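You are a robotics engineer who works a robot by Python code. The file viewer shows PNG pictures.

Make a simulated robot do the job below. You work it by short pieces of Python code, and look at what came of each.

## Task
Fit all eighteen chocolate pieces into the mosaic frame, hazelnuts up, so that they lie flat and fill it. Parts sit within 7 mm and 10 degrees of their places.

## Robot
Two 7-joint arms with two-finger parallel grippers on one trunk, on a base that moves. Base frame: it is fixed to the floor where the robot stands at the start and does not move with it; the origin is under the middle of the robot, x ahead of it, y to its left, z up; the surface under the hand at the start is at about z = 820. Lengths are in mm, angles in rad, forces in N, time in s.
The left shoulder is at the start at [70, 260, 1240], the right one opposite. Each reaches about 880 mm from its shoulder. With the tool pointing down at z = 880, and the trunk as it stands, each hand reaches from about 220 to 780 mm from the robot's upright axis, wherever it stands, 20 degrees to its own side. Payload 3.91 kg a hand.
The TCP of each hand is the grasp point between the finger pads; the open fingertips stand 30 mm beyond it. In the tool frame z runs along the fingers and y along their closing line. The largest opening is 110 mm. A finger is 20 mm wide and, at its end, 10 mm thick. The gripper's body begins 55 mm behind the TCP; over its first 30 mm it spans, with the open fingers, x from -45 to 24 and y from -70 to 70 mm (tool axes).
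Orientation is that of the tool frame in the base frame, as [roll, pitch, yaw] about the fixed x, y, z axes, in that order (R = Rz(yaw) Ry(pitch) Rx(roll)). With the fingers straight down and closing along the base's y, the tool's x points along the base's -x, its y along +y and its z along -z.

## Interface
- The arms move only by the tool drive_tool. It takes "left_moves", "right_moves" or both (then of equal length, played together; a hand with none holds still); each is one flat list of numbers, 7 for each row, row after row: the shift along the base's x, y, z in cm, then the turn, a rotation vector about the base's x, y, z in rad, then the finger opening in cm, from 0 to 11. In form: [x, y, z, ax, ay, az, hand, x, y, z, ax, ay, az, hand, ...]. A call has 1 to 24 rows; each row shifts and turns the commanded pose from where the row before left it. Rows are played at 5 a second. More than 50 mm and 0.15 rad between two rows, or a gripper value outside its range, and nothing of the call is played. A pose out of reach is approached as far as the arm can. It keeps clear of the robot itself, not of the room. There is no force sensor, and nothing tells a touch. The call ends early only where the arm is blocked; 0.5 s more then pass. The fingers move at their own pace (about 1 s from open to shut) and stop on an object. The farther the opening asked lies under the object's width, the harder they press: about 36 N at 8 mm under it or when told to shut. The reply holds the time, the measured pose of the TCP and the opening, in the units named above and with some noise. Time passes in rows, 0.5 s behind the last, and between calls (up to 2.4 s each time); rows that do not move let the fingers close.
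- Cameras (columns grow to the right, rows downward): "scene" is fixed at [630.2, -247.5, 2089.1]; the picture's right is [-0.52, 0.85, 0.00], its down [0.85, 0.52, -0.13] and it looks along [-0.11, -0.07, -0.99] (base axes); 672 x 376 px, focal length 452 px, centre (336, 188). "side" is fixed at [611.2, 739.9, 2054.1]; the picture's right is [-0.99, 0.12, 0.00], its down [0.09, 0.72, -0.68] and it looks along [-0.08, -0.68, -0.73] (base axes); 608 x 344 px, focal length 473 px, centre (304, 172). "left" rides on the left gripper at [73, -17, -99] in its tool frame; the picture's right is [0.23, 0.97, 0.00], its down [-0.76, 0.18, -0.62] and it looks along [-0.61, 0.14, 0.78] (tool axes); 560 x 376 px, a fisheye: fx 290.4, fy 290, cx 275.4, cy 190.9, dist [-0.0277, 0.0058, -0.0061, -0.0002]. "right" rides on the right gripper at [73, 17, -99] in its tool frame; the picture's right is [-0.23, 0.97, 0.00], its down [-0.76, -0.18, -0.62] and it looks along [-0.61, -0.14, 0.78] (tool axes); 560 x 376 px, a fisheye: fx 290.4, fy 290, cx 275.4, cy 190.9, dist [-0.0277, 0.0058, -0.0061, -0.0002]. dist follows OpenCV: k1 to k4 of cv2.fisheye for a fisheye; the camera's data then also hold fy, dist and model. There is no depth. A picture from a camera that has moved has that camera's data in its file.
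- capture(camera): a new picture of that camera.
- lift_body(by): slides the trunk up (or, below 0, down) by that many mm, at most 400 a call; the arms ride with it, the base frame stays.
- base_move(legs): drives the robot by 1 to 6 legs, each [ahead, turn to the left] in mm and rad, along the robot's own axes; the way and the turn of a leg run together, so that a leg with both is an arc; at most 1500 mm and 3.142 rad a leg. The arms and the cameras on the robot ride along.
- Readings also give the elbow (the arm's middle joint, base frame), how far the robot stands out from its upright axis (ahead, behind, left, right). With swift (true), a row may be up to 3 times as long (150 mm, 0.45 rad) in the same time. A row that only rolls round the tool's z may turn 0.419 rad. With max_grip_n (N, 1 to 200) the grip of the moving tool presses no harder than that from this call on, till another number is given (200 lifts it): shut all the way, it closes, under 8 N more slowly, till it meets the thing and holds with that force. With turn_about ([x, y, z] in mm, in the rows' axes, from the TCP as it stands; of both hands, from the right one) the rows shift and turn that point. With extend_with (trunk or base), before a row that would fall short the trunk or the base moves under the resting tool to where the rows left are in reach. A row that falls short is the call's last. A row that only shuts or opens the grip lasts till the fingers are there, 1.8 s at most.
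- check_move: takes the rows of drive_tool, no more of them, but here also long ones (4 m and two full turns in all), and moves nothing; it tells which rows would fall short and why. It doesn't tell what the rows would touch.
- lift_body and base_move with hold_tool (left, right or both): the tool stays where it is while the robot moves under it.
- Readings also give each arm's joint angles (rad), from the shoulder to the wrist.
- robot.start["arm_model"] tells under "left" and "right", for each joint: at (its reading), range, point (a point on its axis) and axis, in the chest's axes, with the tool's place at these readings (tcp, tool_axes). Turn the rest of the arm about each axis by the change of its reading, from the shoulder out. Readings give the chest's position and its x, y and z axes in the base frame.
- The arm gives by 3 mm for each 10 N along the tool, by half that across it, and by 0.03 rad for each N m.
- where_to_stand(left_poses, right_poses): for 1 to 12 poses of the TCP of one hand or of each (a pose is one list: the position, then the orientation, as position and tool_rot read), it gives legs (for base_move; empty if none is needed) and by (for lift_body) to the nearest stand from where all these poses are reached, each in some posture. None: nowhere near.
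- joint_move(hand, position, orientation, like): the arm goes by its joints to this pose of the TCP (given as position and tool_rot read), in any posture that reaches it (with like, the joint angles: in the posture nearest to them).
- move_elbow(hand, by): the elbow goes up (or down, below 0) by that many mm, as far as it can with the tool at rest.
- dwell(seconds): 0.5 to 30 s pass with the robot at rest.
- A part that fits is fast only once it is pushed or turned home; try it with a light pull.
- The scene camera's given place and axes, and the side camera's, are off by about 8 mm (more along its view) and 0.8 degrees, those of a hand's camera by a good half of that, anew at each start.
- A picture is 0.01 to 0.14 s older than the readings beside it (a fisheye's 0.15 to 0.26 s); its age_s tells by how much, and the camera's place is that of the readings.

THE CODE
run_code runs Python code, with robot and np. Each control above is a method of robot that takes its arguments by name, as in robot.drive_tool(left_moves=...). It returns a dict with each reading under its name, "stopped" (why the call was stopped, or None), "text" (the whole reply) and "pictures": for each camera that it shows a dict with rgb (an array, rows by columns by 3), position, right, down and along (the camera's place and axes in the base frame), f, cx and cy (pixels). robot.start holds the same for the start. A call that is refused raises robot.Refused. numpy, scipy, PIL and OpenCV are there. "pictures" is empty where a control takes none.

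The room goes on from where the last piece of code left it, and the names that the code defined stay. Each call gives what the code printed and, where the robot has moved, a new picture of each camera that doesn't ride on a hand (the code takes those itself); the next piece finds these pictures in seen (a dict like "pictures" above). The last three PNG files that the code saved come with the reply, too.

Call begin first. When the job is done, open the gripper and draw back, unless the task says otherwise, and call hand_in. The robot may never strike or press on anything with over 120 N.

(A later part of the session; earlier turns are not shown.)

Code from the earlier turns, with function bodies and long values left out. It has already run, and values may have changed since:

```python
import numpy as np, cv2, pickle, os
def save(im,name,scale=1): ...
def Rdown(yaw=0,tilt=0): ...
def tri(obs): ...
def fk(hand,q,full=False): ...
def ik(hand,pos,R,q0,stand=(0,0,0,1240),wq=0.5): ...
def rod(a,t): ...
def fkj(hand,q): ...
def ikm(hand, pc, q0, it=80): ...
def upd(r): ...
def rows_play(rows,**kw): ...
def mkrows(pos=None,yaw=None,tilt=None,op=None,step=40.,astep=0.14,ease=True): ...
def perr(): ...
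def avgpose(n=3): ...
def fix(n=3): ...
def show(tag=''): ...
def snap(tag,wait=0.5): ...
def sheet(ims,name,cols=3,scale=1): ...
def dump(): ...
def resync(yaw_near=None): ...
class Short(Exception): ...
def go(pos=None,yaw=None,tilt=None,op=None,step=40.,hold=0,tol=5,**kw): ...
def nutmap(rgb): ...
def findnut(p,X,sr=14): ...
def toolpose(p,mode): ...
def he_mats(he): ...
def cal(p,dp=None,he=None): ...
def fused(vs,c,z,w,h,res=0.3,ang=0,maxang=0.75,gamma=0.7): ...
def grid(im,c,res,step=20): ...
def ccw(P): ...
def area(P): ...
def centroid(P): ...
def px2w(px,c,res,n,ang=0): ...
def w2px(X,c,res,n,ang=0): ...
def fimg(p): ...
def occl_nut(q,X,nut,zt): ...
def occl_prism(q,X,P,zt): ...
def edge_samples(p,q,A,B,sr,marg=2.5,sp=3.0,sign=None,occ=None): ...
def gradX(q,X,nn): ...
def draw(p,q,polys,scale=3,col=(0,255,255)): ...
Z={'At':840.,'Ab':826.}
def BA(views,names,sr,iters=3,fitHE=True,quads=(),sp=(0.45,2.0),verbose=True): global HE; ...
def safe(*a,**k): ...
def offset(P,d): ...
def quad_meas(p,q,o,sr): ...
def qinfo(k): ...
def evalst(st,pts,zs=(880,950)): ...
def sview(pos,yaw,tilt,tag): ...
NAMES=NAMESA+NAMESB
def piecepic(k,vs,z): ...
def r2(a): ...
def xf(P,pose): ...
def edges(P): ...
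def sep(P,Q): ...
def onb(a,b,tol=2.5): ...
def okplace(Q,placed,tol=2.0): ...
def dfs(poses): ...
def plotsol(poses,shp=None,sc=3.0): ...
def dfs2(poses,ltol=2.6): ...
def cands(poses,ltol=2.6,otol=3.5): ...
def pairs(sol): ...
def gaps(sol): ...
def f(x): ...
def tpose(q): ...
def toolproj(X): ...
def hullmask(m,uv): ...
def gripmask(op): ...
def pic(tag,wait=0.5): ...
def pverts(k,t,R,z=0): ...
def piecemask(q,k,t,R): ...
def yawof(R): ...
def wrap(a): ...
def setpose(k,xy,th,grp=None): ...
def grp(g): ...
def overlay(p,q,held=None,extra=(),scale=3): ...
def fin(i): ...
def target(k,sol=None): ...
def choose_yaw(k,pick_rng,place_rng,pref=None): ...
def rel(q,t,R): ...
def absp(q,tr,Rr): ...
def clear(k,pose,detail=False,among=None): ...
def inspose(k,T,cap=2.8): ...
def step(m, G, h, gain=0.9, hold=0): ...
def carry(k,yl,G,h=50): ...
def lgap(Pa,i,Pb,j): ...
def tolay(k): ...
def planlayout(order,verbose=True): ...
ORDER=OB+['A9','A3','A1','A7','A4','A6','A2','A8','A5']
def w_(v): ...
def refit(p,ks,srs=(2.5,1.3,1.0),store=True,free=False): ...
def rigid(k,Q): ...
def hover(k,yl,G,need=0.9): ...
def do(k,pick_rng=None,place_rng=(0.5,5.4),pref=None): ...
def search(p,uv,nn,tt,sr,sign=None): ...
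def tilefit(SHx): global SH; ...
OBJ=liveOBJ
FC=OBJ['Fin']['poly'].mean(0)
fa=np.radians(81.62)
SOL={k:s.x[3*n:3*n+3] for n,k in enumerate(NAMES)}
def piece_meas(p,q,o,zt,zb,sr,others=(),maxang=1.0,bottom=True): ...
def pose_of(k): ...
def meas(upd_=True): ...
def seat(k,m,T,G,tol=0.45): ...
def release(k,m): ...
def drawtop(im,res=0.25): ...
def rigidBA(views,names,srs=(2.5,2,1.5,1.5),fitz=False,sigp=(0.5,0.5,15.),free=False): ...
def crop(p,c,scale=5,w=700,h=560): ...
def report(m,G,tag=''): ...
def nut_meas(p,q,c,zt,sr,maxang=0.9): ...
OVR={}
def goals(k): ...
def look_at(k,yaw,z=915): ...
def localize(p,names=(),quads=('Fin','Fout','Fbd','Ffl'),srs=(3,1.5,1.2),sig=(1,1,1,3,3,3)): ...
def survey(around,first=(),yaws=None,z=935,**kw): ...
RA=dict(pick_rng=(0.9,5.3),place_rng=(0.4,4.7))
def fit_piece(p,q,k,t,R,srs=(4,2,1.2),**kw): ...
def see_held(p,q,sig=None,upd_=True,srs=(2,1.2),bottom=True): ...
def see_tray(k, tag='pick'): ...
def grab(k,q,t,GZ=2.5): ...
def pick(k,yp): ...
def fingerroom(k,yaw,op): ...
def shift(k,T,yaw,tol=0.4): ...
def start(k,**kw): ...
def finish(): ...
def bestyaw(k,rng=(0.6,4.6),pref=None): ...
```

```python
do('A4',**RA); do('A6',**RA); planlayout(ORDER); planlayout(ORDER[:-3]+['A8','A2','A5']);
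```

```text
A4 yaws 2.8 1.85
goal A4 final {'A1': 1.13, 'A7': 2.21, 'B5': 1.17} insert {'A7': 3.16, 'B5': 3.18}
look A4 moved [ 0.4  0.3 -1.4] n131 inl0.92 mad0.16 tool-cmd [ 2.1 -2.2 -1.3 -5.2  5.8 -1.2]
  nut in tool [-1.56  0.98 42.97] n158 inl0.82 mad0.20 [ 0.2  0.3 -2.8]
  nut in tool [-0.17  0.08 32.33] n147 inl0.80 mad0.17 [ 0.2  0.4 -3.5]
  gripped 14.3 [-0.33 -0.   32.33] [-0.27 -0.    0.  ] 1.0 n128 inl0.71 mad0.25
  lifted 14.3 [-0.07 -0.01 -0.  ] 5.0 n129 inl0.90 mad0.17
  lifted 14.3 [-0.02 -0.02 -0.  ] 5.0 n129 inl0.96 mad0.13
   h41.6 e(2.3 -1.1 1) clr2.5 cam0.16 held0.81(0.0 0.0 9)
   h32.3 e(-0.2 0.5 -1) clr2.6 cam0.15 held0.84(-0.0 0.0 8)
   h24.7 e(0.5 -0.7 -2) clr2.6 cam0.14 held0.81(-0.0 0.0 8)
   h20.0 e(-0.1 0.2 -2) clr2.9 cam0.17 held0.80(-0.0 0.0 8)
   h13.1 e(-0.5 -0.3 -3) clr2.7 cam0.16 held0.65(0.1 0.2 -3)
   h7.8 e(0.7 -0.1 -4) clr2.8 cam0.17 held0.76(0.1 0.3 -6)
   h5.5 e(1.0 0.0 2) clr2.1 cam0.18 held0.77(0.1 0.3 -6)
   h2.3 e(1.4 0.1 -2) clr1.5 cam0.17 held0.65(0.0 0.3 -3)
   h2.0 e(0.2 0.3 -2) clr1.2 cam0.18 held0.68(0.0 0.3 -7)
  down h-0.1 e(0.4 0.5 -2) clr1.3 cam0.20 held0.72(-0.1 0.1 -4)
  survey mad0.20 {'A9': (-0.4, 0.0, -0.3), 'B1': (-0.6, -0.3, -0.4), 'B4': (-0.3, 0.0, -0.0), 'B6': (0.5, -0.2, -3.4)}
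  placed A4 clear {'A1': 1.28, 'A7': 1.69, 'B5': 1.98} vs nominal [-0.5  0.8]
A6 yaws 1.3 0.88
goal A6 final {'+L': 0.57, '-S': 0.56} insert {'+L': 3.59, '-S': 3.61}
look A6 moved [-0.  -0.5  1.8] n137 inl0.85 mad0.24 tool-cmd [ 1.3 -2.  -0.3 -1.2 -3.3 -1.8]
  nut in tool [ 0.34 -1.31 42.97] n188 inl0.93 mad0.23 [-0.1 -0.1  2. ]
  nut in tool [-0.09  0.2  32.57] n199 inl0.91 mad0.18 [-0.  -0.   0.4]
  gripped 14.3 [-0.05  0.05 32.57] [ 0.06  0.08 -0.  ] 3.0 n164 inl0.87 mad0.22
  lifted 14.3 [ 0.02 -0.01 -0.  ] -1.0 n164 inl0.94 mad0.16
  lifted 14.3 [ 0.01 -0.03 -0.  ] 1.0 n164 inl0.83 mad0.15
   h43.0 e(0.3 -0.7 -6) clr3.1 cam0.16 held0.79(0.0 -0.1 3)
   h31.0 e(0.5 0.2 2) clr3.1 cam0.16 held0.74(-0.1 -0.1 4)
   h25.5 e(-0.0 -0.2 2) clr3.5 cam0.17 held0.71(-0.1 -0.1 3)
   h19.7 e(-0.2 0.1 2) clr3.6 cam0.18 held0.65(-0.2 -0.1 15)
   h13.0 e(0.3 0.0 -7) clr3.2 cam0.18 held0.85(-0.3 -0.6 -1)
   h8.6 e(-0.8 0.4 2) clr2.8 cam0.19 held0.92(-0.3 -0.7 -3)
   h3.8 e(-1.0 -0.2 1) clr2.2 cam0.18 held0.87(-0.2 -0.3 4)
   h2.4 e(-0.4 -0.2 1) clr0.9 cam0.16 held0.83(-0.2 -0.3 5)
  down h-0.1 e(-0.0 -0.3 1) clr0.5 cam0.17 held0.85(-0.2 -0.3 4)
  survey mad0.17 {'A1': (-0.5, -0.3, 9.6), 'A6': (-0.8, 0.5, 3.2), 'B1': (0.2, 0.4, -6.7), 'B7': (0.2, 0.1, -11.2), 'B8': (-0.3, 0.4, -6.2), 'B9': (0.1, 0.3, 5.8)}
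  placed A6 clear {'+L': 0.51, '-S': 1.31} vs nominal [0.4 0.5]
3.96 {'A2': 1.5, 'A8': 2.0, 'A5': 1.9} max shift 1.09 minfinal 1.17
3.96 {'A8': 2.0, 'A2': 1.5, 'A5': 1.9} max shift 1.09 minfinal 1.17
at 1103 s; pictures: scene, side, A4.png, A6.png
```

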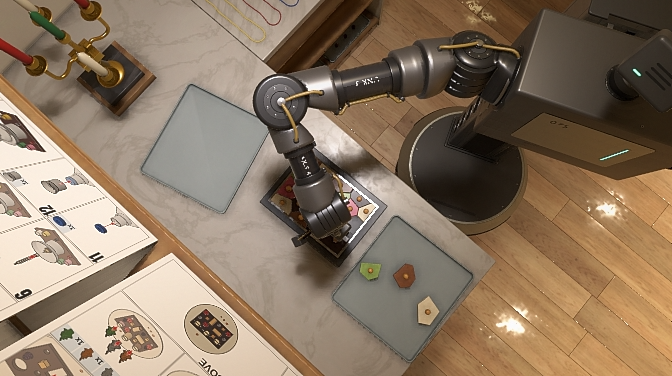

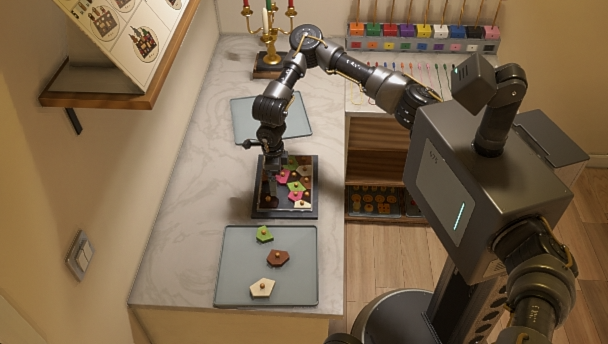

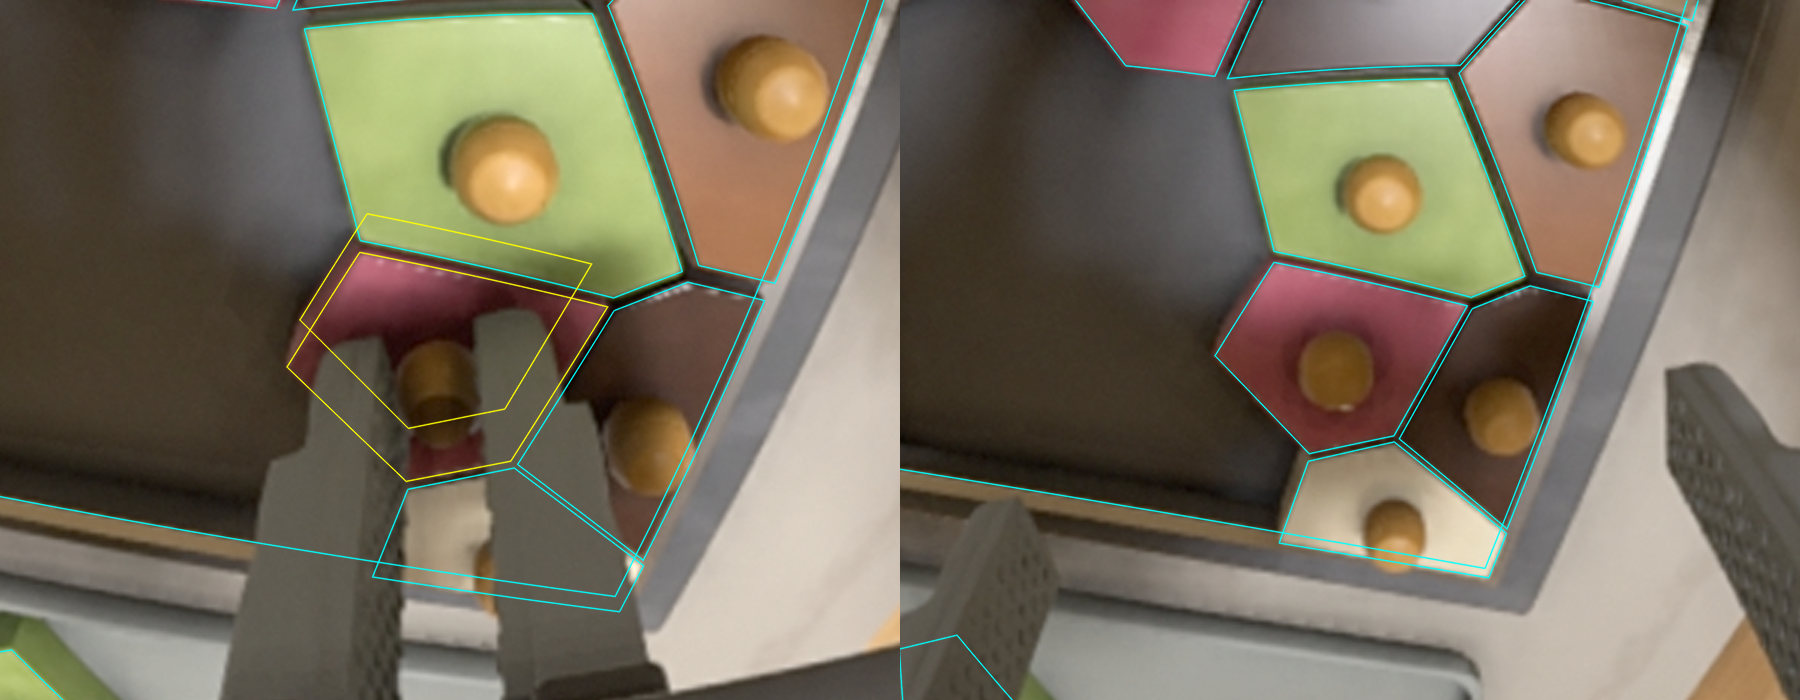

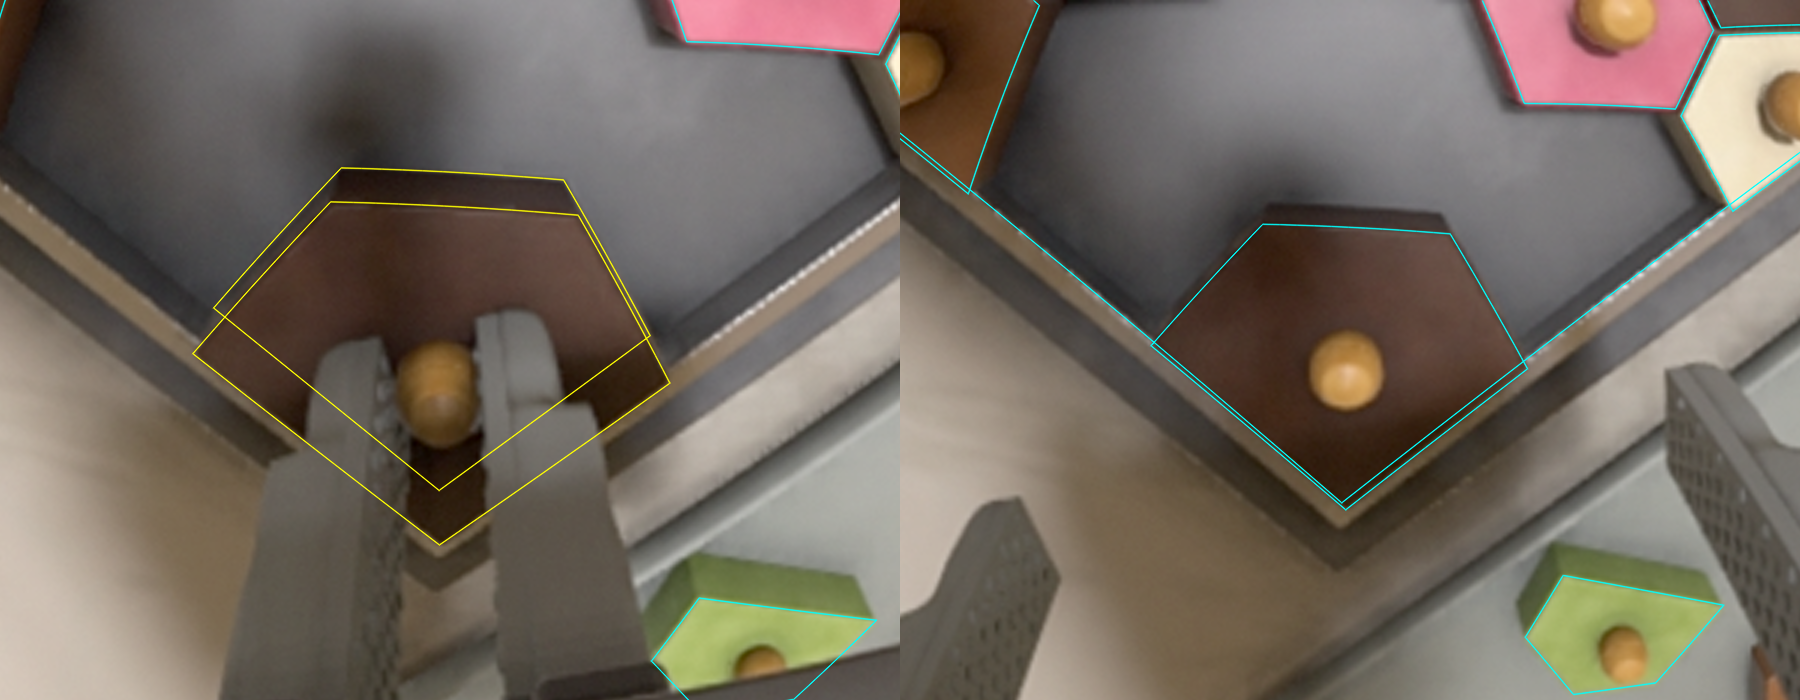

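```python
def bigsurvey(lst,**kw):
    vs=[]
    for pos,yaw in lst:
        safe(pos,yaw,0,110); vs.append(pic('P'))
    tot,mad,M=rigidBA(vs,grp('P'),**kw); print('mad',round(mad,2),Z['Pt'],{k:v[:3].round(1).tolist() for k,v in tot.items() if np.abs(v[:3]*[1,1,.03]).max()>0.3})
    return vs,tot
vs,tot=bigsurvey([([560,-290,935],3.0),([570,-300,935],4.4),([540,-300,935],3.6),([580,-280,935],2.2),([590,-290,935],1.3),([600,-310,935],0.4)],sigp=(.7,.7,20))
for u in ('A6','A7','A4','B6','B2','B5'): print(u,clear(u,pose_of(u),True),(tolay(u)-SOL[u])[:2].round(1),round(wrap(tolay(u)[2]-SOL[u][2])*1000))
planlayout(ORDER)
im=fused(vs,FC,Z['Pt'],270,200,res=0.2,ang=fa-np.pi/2,maxang=1.0).copy(); save(drawtop(im,0.2),'top.png')
```

```text
mad 0.18 853.3000180249742 {'A1': [0.3, 0.2, -2.8], 'B1': [0.1, -0.2, 10.3], 'B6': [-0.1, -0.3, 4.8], 'B7': [-0.3, -0.1, 9.6], 'B9': [-0.1, -0.5, -4.3]}
A6 {'+L': 0.47, '-S': 1.37} [0.4 0.6] 4
A7 {'+L': 1.34, '+S': 0.34, 'A1': 1.33, 'A4': 1.83} [-0.5  0.6] 5
A4 {'A1': 1.21, 'A7': 1.83, 'B5': 1.65} [-0.7  0.9] 6
B6 {'-S': 1.38, 'A3': 1.69, 'B1': 1.95, 'B2': 2.42} [-0.   0.6] 9
B2 {'B1': 1.51, 'B5': 4.48, 'B6': 2.42, 'B7': 1.92, 'B8': 1.24} [-0.9  1.3] -13
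B5 {'A1': 2.2, 'A4': 1.65, 'B2': 4.48, 'B3': 2.47, 'B7': 2.55} [-0.7  0.3] -4
3.68 {'A2': 1.5, 'A8': 2.1, 'A5': 2.0} max shift 0.9 minfinal 1.18
at 1119 s; pictures: scene, side, top.png
```

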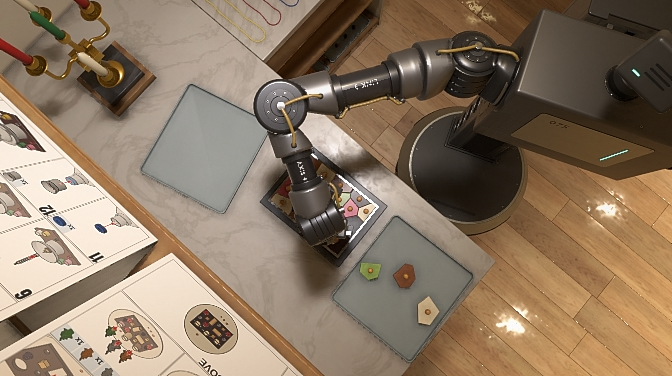

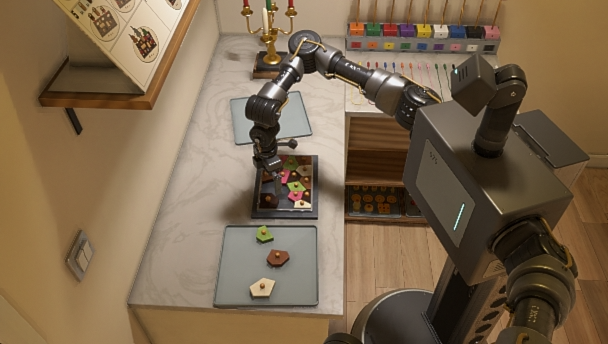

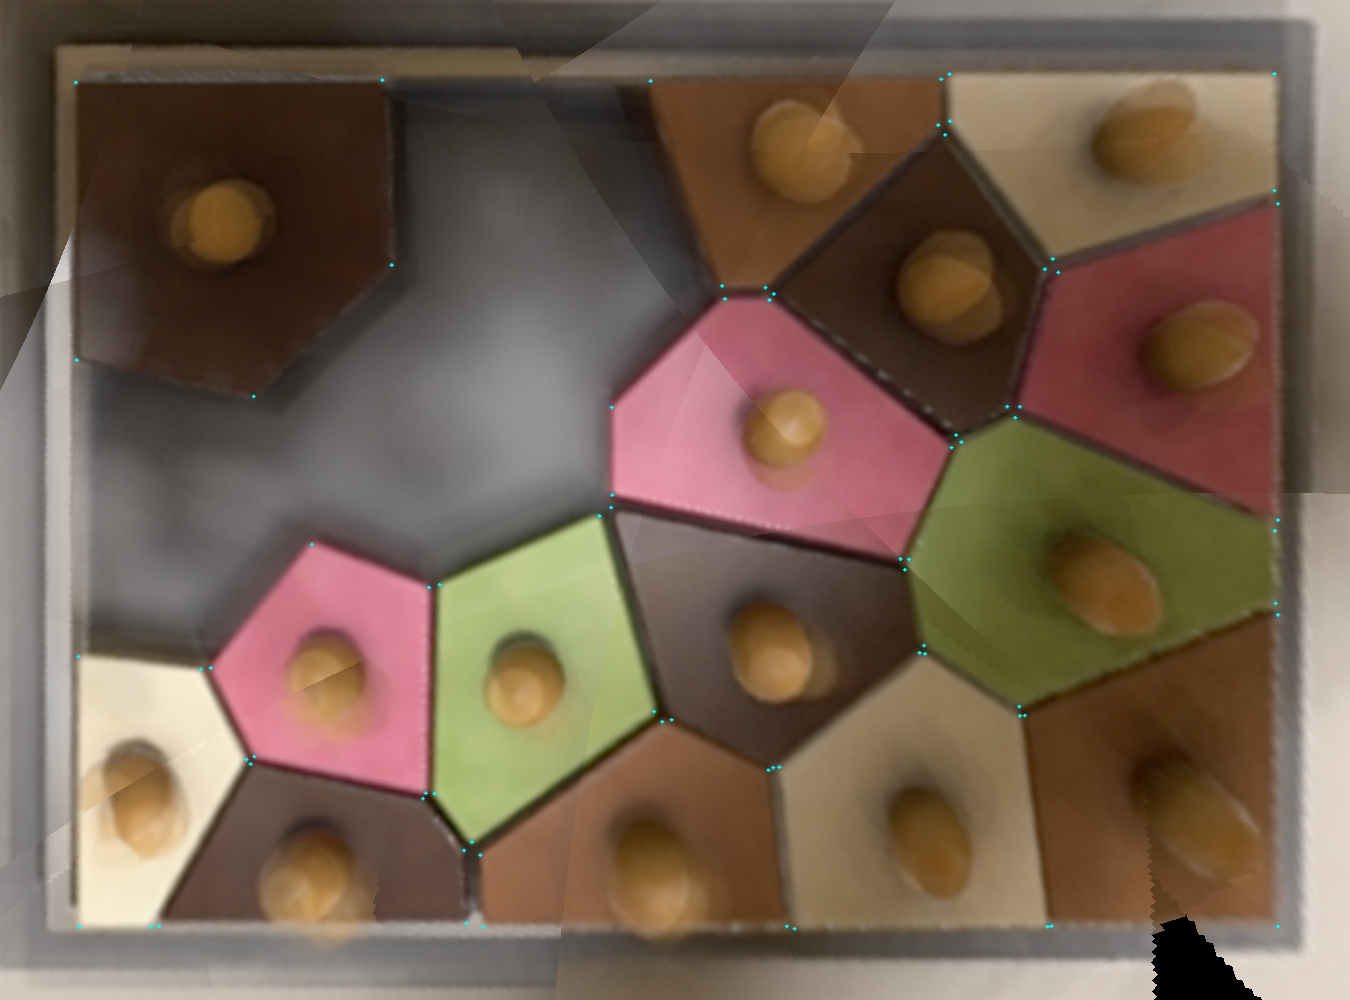

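```python
start('A2')
```

```text
A2 yaws 3.6 1.43
goal A2 final {'+L': 0.65, 'A4': 2.56, 'A6': 2.06, 'A7': 1.52} insert {'+L': 1.79, 'A4': 1.79, 'A6': 1.67, 'A7': 1.81}
look A2 moved [-0.   0.3  1.6] n162 inl0.70 mad0.28 tool-cmd [ 0.1  0.8  0.7 -5.5  0.8 -2. ]
  nut in tool [-0.03  0.92 41.26] n143 inl0.73 mad0.27 [0.  0.  1.3]
  nut in tool [-0.85 -1.64 32.36] n134 inl0.75 mad0.35 [ 0.   0.2 -0.8]
  gripped 14.0 [-1.05  0.   32.36] [-0.33  0.    0.  ] 3.0 n123 inl0.57 mad0.52
  lifted 14.0 [0.06 0.06 0.  ] 2.0 n123 inl0.61 mad0.42
  lifted 14.0 [ 0.03  0.09 -0.  ] 1.0 n123 inl0.67 mad0.35
   h40.9 e(-1.5 0.4 4) clr0.2 cam0.22 held0.85(0.5 -0.0 -6)
   h32.9 e(0.5 0.2 -4) clr1.1 cam0.22 held0.91(0.4 -0.0 -6)
   h25.1 e(-0.2 0.4 -2) clr1.4 cam0.22 held0.93(0.3 -0.0 -7)
   h20.3 e(-0.2 0.2 6) clr1.4 cam0.25 held0.96(0.2 -0.0 -9)
{'+L': 1.41, 'A4': 1.86, 'A6': 1.9, 'A7': 1.42}
at 1149 s; pictures: scene, side, d.png
```

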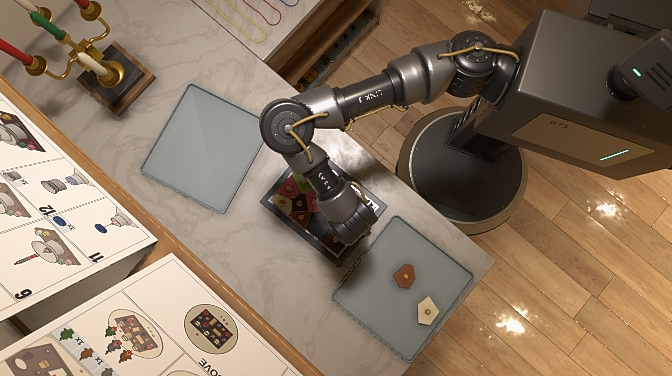

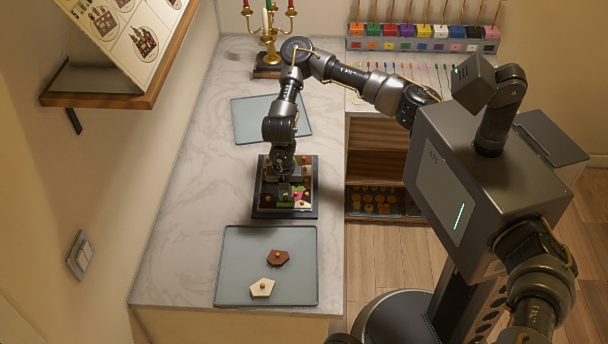

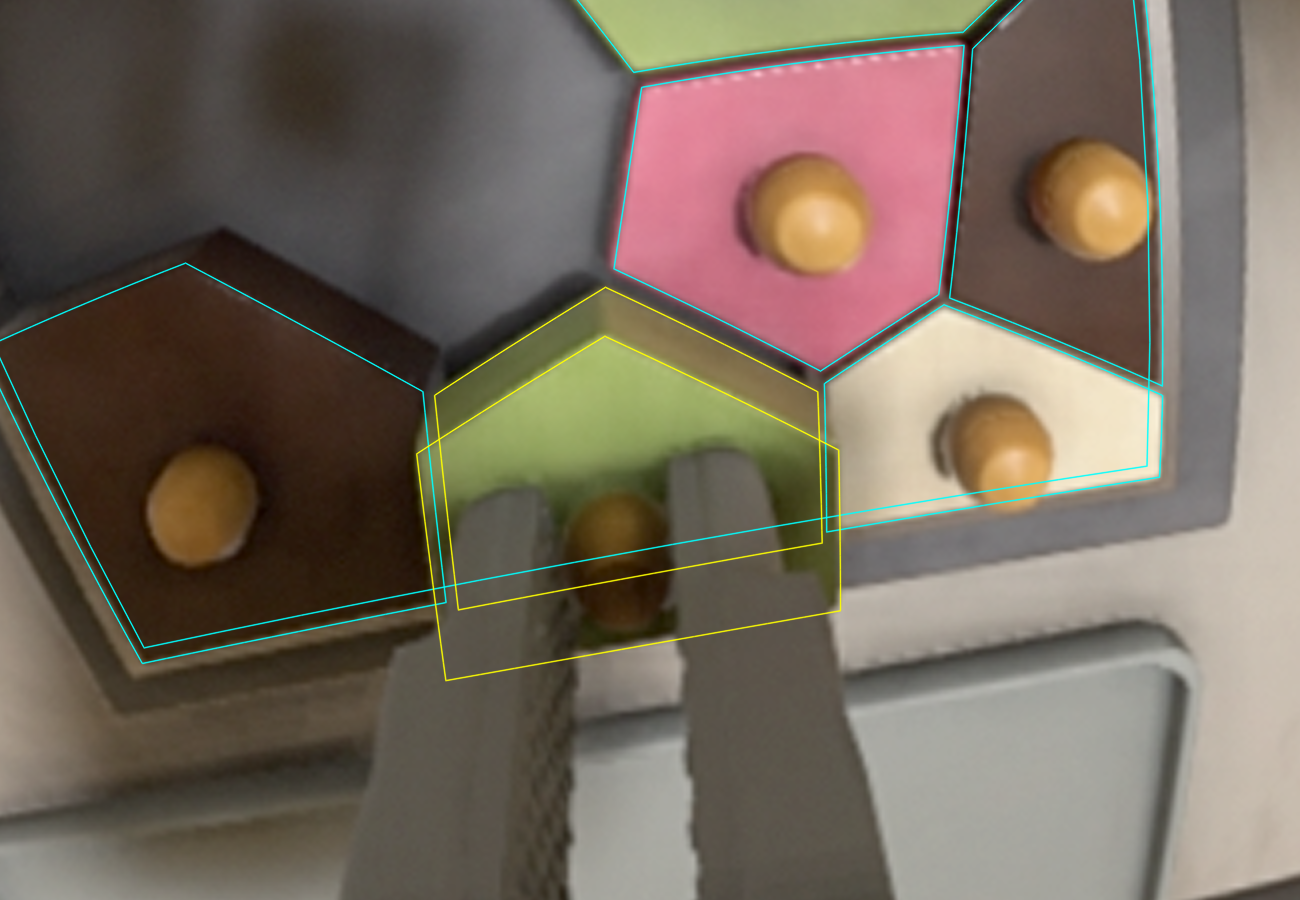

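```python
finish(); planlayout(ORDER); start('A8')
```

```text
h13.4 e(0.0 0.5 -3) clr1.3 cam0.25 held0.95(0.2 0.0 -16)
   h6.9 e(0.5 0.2 -2) clr1.3 cam0.26 held0.82(0.1 0.1 -15)
   h4.6 e(-0.7 0.0 -2) clr1.0 cam0.27 held0.91(0.0 0.2 -10)
   h3.2 e(0.9 -0.8 7) clr0.9 cam0.26 held0.83(0.1 -0.0 -16)
   h0.8 e(0.5 0.0 -2) clr0.5 cam0.26 held0.84(-0.1 0.2 -7)
   h1.5 e(-0.0 -0.5 -2) clr1.2 cam0.27 held0.88(-0.1 0.3 -7)
   h1.8 e(-0.2 0.3 -2) clr0.4 cam0.28 held0.91(0.0 0.1 -12)
  down h-0.1 e(-0.1 0.3 -2) clr0.4 cam0.27 held0.85(-0.1 0.2 -9)
  survey mad0.18 {'A2': (0.3, -0.3, 8.5), 'B4': (0.3, -0.0, -0.1), 'B7': (0.3, 0.1, 1.5)}
  placed A2 clear {'+L': 0.39, 'A4': 2.79, 'A6': 1.78, 'A7': 1.46} vs nominal [0.3 0.6]
1.38 {'A8': 1.9, 'A5': 1.9} max shift 0.28 minfinal 1.17
A8 yaws 3.25 0.41
goal A8 final {'-S': 0.62, 'A6': 2.37, 'B2': 3.09, 'B6': 1.17} insert {'-S': 2.48, 'A6': 1.98, 'B2': 2.19, 'B6': 2.07}
look A8 moved [-0.2  0.2  3.4] n129 inl0.94 mad0.14 tool-cmd [ 0.2  2.5  1.  -3.5  1.1 -3.6]
  nut in tool [ 1.36  0.53 40.79] n189 inl0.78 mad0.21 [-0.   0.  -2.5]
  nut in tool [ 0.6  -0.65 32.32] n183 inl0.84 mad0.21 [ 0.   0.  -1.2]
  gripped 14.2 [ 0.41 -0.02 32.32] [-0.32 -0.03 -0.  ] 8.0 n175 inl0.83 mad0.27
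  lifted 14.2 [-0.57  0.15  0.  ] -5.0 n174 inl0.94 mad0.36
  lifted 14.2 [-0.42  0.15  0.  ] 0.0 n174 inl0.80 mad0.26
   h41.1 e(-2.3 -0.1 -7) clr0.4 cam0.17 held0.88(0.1 0.1 2)
   h32.1 e(-0.1 0.1 2) clr1.9 cam0.19 held0.89(0.1 0.1 2)
   h24.9 e(-0.3 -0.2 2) clr1.8 cam0.20 held0.91(0.0 0.0 1)
   h19.5 e(0.4 -0.7 -7) clr1.2 cam0.20 held0.92(0.0 0.1 0)
   h18.9 e(0.7 -0.8 2) clr1.2 cam0.21 held0.91(0.0 0.1 1)
   h19.7 e(0.1 0.3 2) clr1.6 cam0.20 held0.92(0.0 0.1 1)
{'-S': 2.37, 'A6': 1.59, 'B2': 2.46, 'B6': 2.41}
at 1197 s; pictures: scene, side, A2.png, d.png
```

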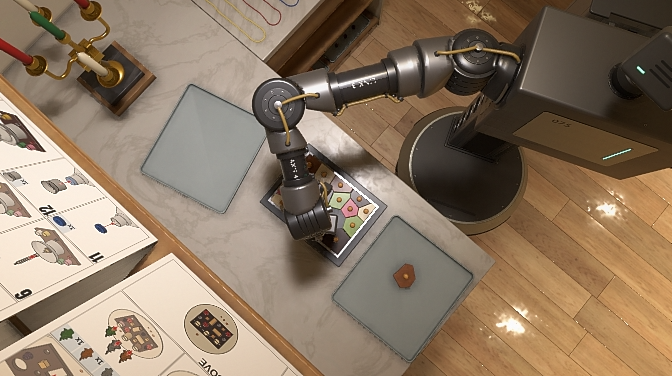

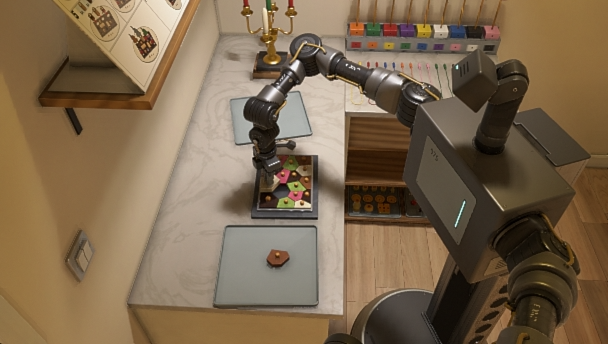

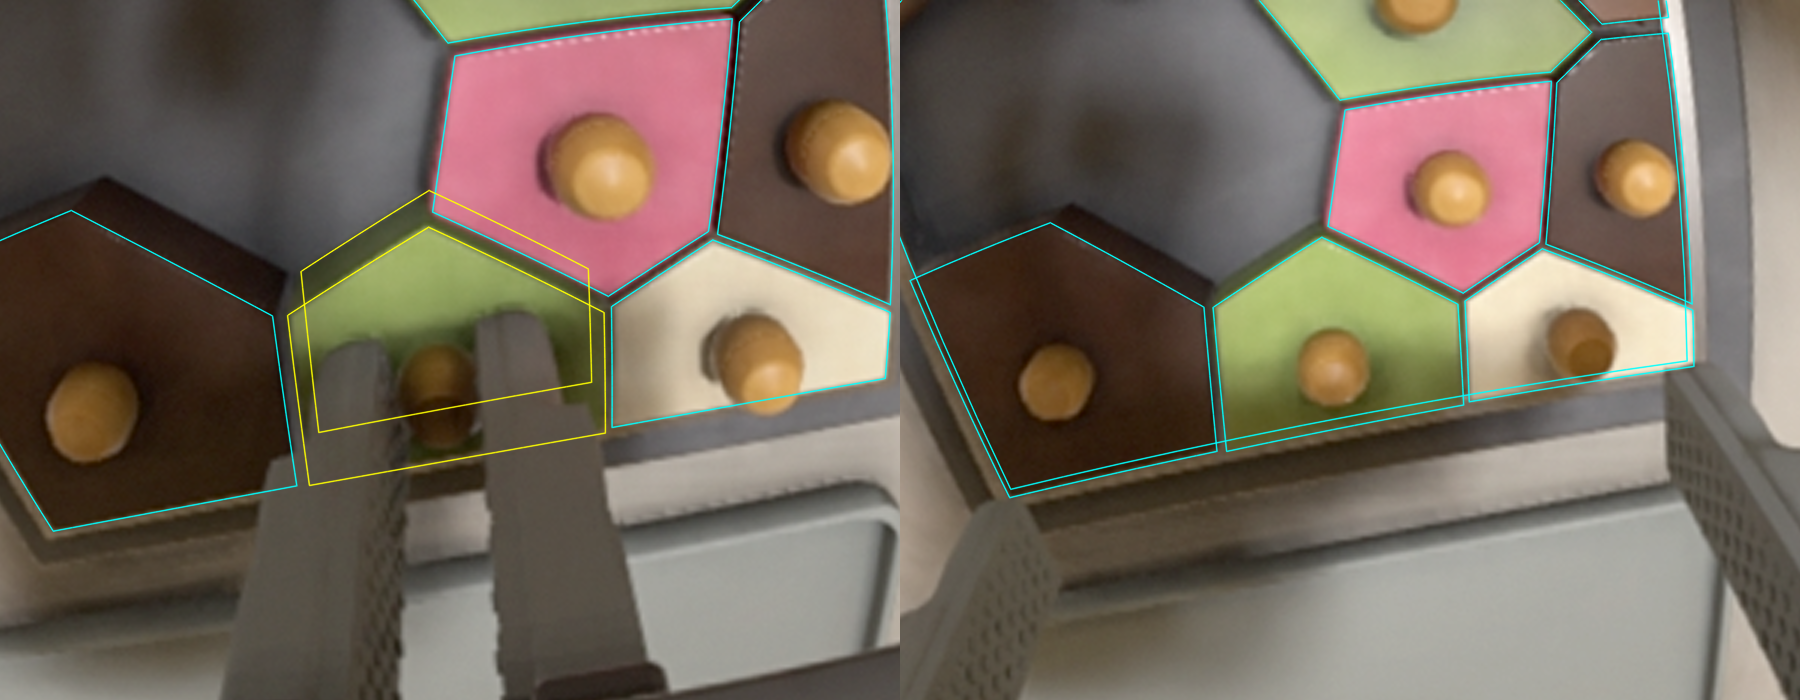

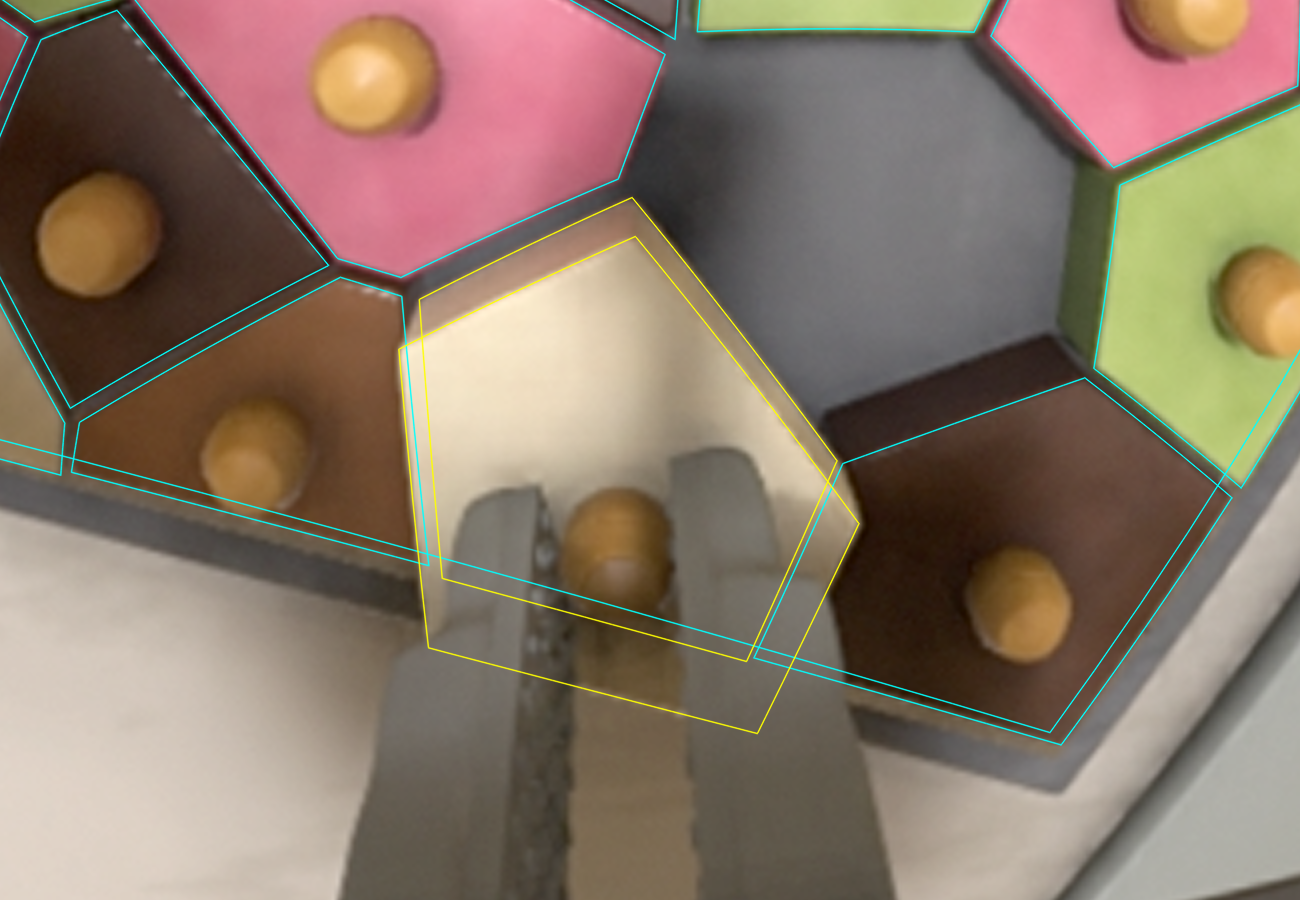

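```python
finish()
vs,tot=bigsurvey([([560,-300,935],3.4),([565,-305,935],4.5),([570,-305,935],2.2),([575,-310,935],0.9)],sigp=(.5,.5,15))
planlayout(ORDER); start('A5')
```

```text
h13.2 e(0.2 0.4 2) clr1.6 cam0.21 held0.87(0.0 0.1 0)
   h9.2 e(0.1 0.5 1) clr1.5 cam0.22 held0.92(-0.0 0.0 3)
   h4.2 e(-1.1 0.3 -1) clr2.0 cam0.21 held0.94(-0.1 0.0 3)
   h2.7 e(-0.3 0.1 -3) clr1.0 cam0.20 held0.96(-0.1 0.0 4)
  down h0.1 e(-0.2 0.0 -3) clr0.8 cam0.22 held0.92(-0.1 0.1 -1)
  survey mad0.17 {'B1': (0.1, 0.5, 5.8), 'B9': (0.3, -0.2, 4.3)}
  placed A8 clear {'-S': 0.57, 'A6': 2.25, 'B2': 3.23, 'B6': 1.75} vs nominal [ 0.1 -0.2]
mad 0.18 853.2999920499468 {'B9': [-0.2, 0.3, -0.4]}
0.71 {'A5': 2.0} max shift 0.14 minfinal 1.9
A5 yaws 0.9 2.04
goal A5 final {'A2': 2.46, 'A4': 2.2, 'A6': 1.9, 'A8': 2.02, 'B2': 2.51, 'B5': 2.31, 'B7': 1.92} insert {'A2': 2.3, 'A4': 2.01, 'A6': 1.98, 'A8': 2.12, 'B2': 2.64, 'B5': 2.26, 'B7': 2.05}
look A5 moved [ 1.4 -0.1  3.1] n180 inl0.90 mad0.30 tool-cmd [-0.2  0.3 -2.  -2.7 -3.7  0. ]
  nut in tool [-0.03 -0.21 42.58] n179 inl0.73 mad0.21 [-0.  0.  1.]
  nut in tool [ 0.19 -0.49 33.46] n178 inl0.72 mad0.19 [-0.   0.  -0.5]
  gripped 14.3 [ 0.17  0.08 33.46] [-0.03  0.14 -0.  ] -1.0 n159 inl0.72 mad0.34
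  lifted 14.3 [ 0.04  0.11 -0.  ] -1.0 n159 inl0.77 mad0.24
  lifted 14.3 [ 0.01  0.08 -0.  ] -1.0 n159 inl0.79 mad0.24
   h43.4 e(-0.4 -1.0 -6) clr1.1 cam0.28 held0.78(0.0 0.0 -0)
   h31.0 e(-0.2 0.5 3) clr1.6 cam0.29 held0.78(0.0 0.0 0)
   h25.0 e(0.5 -0.2 3) clr1.6 cam0.31 held0.78(0.1 0.1 0)
   h20.2 e(-0.4 0.1 -6) clr1.6 cam0.30 held0.74(0.0 0.0 1)
{'A2': 2.1, 'A4': 1.57, 'A6': 2.15, 'A8': 2.33, 'B2': 2.68, 'B5': 1.77, 'B7': 2.15}
at 1250 s; pictures: scene, side, A8.png, d.png
```

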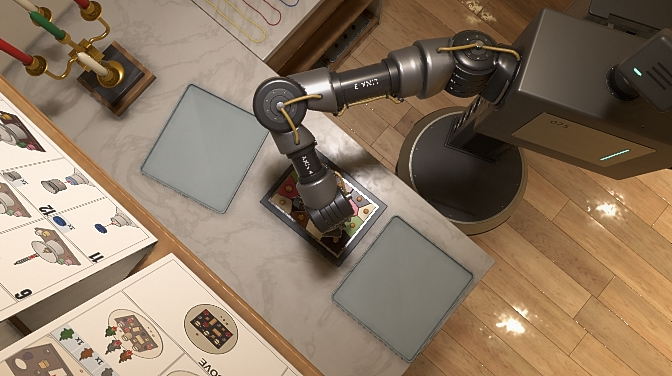

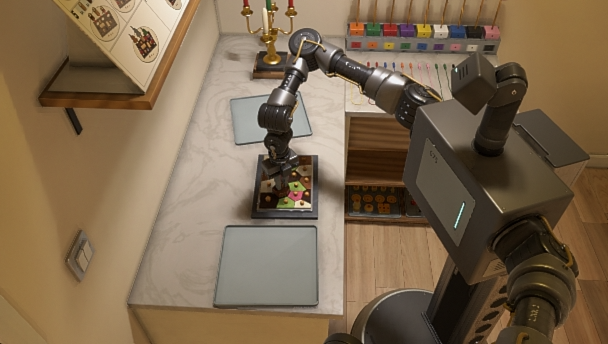

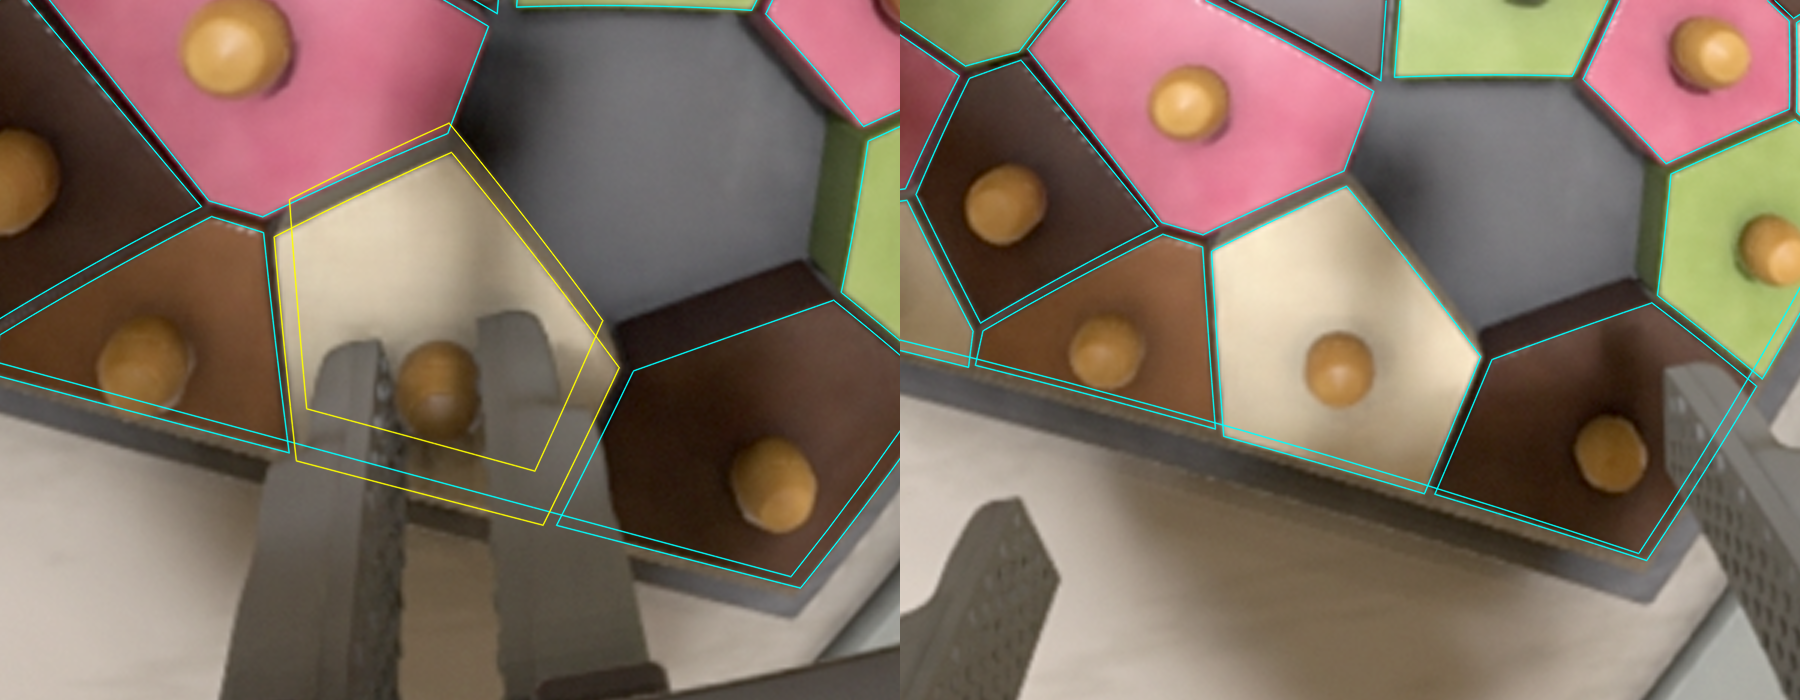

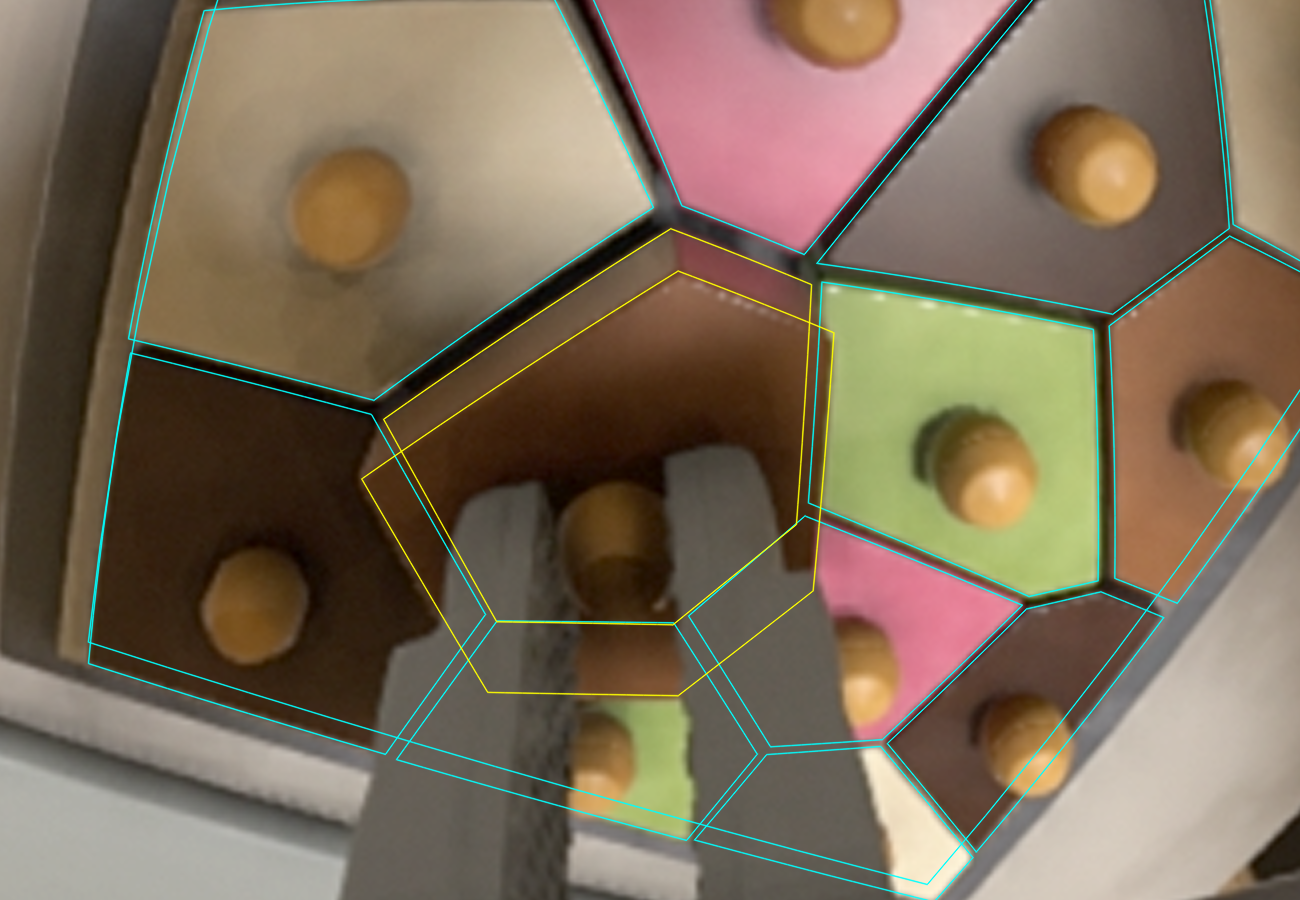

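```python
finish()
vs,tot=bigsurvey([([550,-290,940],3.2),([560,-290,940],4.4),([550,-380,940],4.4),([550,-400,940],3.2),([570,-410,940],2.0),([560,-330,940],1.6),([580,-400,940],0.6),([570,-290,940],0.6),([530,-340,940],0.6),([530,-300,940],2.2)],sigp=(.7,.7,20),free=True)
for u in NAMES:
    e=tolay(u)-SOL[u]; print(u,'off %.1f mm  turn %.1f deg  dz %.1f  tilt %.1f deg  minclear %.1f'%(np.hypot(*e[:2]),np.degrees(wrap(e[2])),tot[u][3],np.degrees(np.hypot(*tot[u][4:6])/1000),clear(u,pose_of(u)).min()))
im=fused(vs,FC,Z['Pt'],270,200,res=0.2,ang=fa-np.pi/2,maxang=1.0).copy(); save(im,'top.png')
```

```text
h13.1 e(-1.6 -0.6 3) clr0.6 cam0.28 held0.57(-0.2 -0.2 12)
   h7.5 e(0.2 0.1 2) clr1.7 cam0.29 held0.59(-0.4 -0.7 22)
   h5.2 e(0.3 0.2 -8) clr1.5 cam0.30 held0.64(-0.4 -0.6 24)
   h1.5 e(-0.1 0.9 0) clr1.5 cam0.31 held0.68(-0.7 -0.5 11)
   h1.6 e(0.0 0.9 -0) clr1.4 cam0.31 held0.68(-0.7 -0.5 9)
   h1.9 e(0.1 -0.6 -0) clr1.6 cam0.31 held0.53(-0.3 -0.5 26)
   h1.5 e(0.4 -0.6 -0) clr1.4 cam0.30 held0.53(-0.2 -0.5 25)
  down h-0.6 e(0.4 -0.2 -0) clr1.6 cam0.32 held0.73(-0.7 -0.1 -1)
  survey mad0.20 {'A5': (0.4, -0.1, 2.1), 'B4': (-0.5, 0.1, -0.3)}
  placed A5 clear {'A2': 2.98, 'A4': 2.98, 'A6': 1.65, 'A8': 1.03, 'B2': 2.26, 'B5': 2.84, 'B7': 2.18} vs nominal [-0.3 -0.7]
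mad 0.19 853.2999867985876 {'A3': [0.1, 0.4, -1.3], 'A9': [-0.1, 0.5, 2.0], 'B1': [0.3, 0.1, -10.1], 'B4': [0.5, 0.2, -3.4]}
A1 off 0.3 mm  turn 0.6 deg  dz -0.4  tilt 1.2 deg  minclear 0.3
A2 off 0.9 mm  turn 0.2 deg  dz -0.1  tilt 0.2 deg  minclear 0.4
A3 off 0.4 mm  turn -0.0 deg  dz 0.1  tilt 0.4 deg  minclear 0.5
A4 off 1.1 mm  turn 0.5 deg  dz 0.0  tilt 1.0 deg  minclear 1.3
A5 off 0.8 mm  turn -0.1 deg  dz 0.1  tilt 0.7 deg  minclear 0.8
A6 off 0.9 mm  turn 0.2 deg  dz -0.1  tilt 0.4 deg  minclear 0.3
A7 off 0.7 mm  turn 0.1 deg  dz -0.1  tilt 0.4 deg  minclear 0.4
A8 off 0.4 mm  turn 0.2 deg  dz 0.2  tilt 0.4 deg  minclear 0.8
A9 off 0.7 mm  turn 0.1 deg  dz 0.3  tilt 0.6 deg  minclear 0.5
B1 off 0.4 mm  turn -0.2 deg  dz 0.4  tilt 2.0 deg  minclear 1.4
B2 off 1.5 mm  turn -0.8 deg  dz 0.1  tilt 0.1 deg  minclear 1.2
B3 off 1.5 mm  turn 0.0 deg  dz -0.1  tilt 0.3 deg  minclear 0.4
B4 off 0.7 mm  turn -0.3 deg  dz 0.3  tilt 1.1 deg  minclear 0.1
B5 off 0.7 mm  turn -0.1 deg  dz -0.1  tilt 0.2 deg  minclear 1.8
B6 off 0.7 mm  turn 0.3 deg  dz 0.2  tilt 1.6 deg  minclear 1.3
B7 off 2.2 mm  turn 0.0 deg  dz -0.4  tilt 0.7 deg  minclear 0.8
B8 off 0.6 mm  turn 0.3 deg  dz 0.4  tilt 0.5 deg  minclear 0.5
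B9 off 1.5 mm  turn 0.2 deg  dz 0.2  tilt 0.2 deg  minclear 0.3
at 1293 s; pictures: scene, side, A5.png, top.png
```

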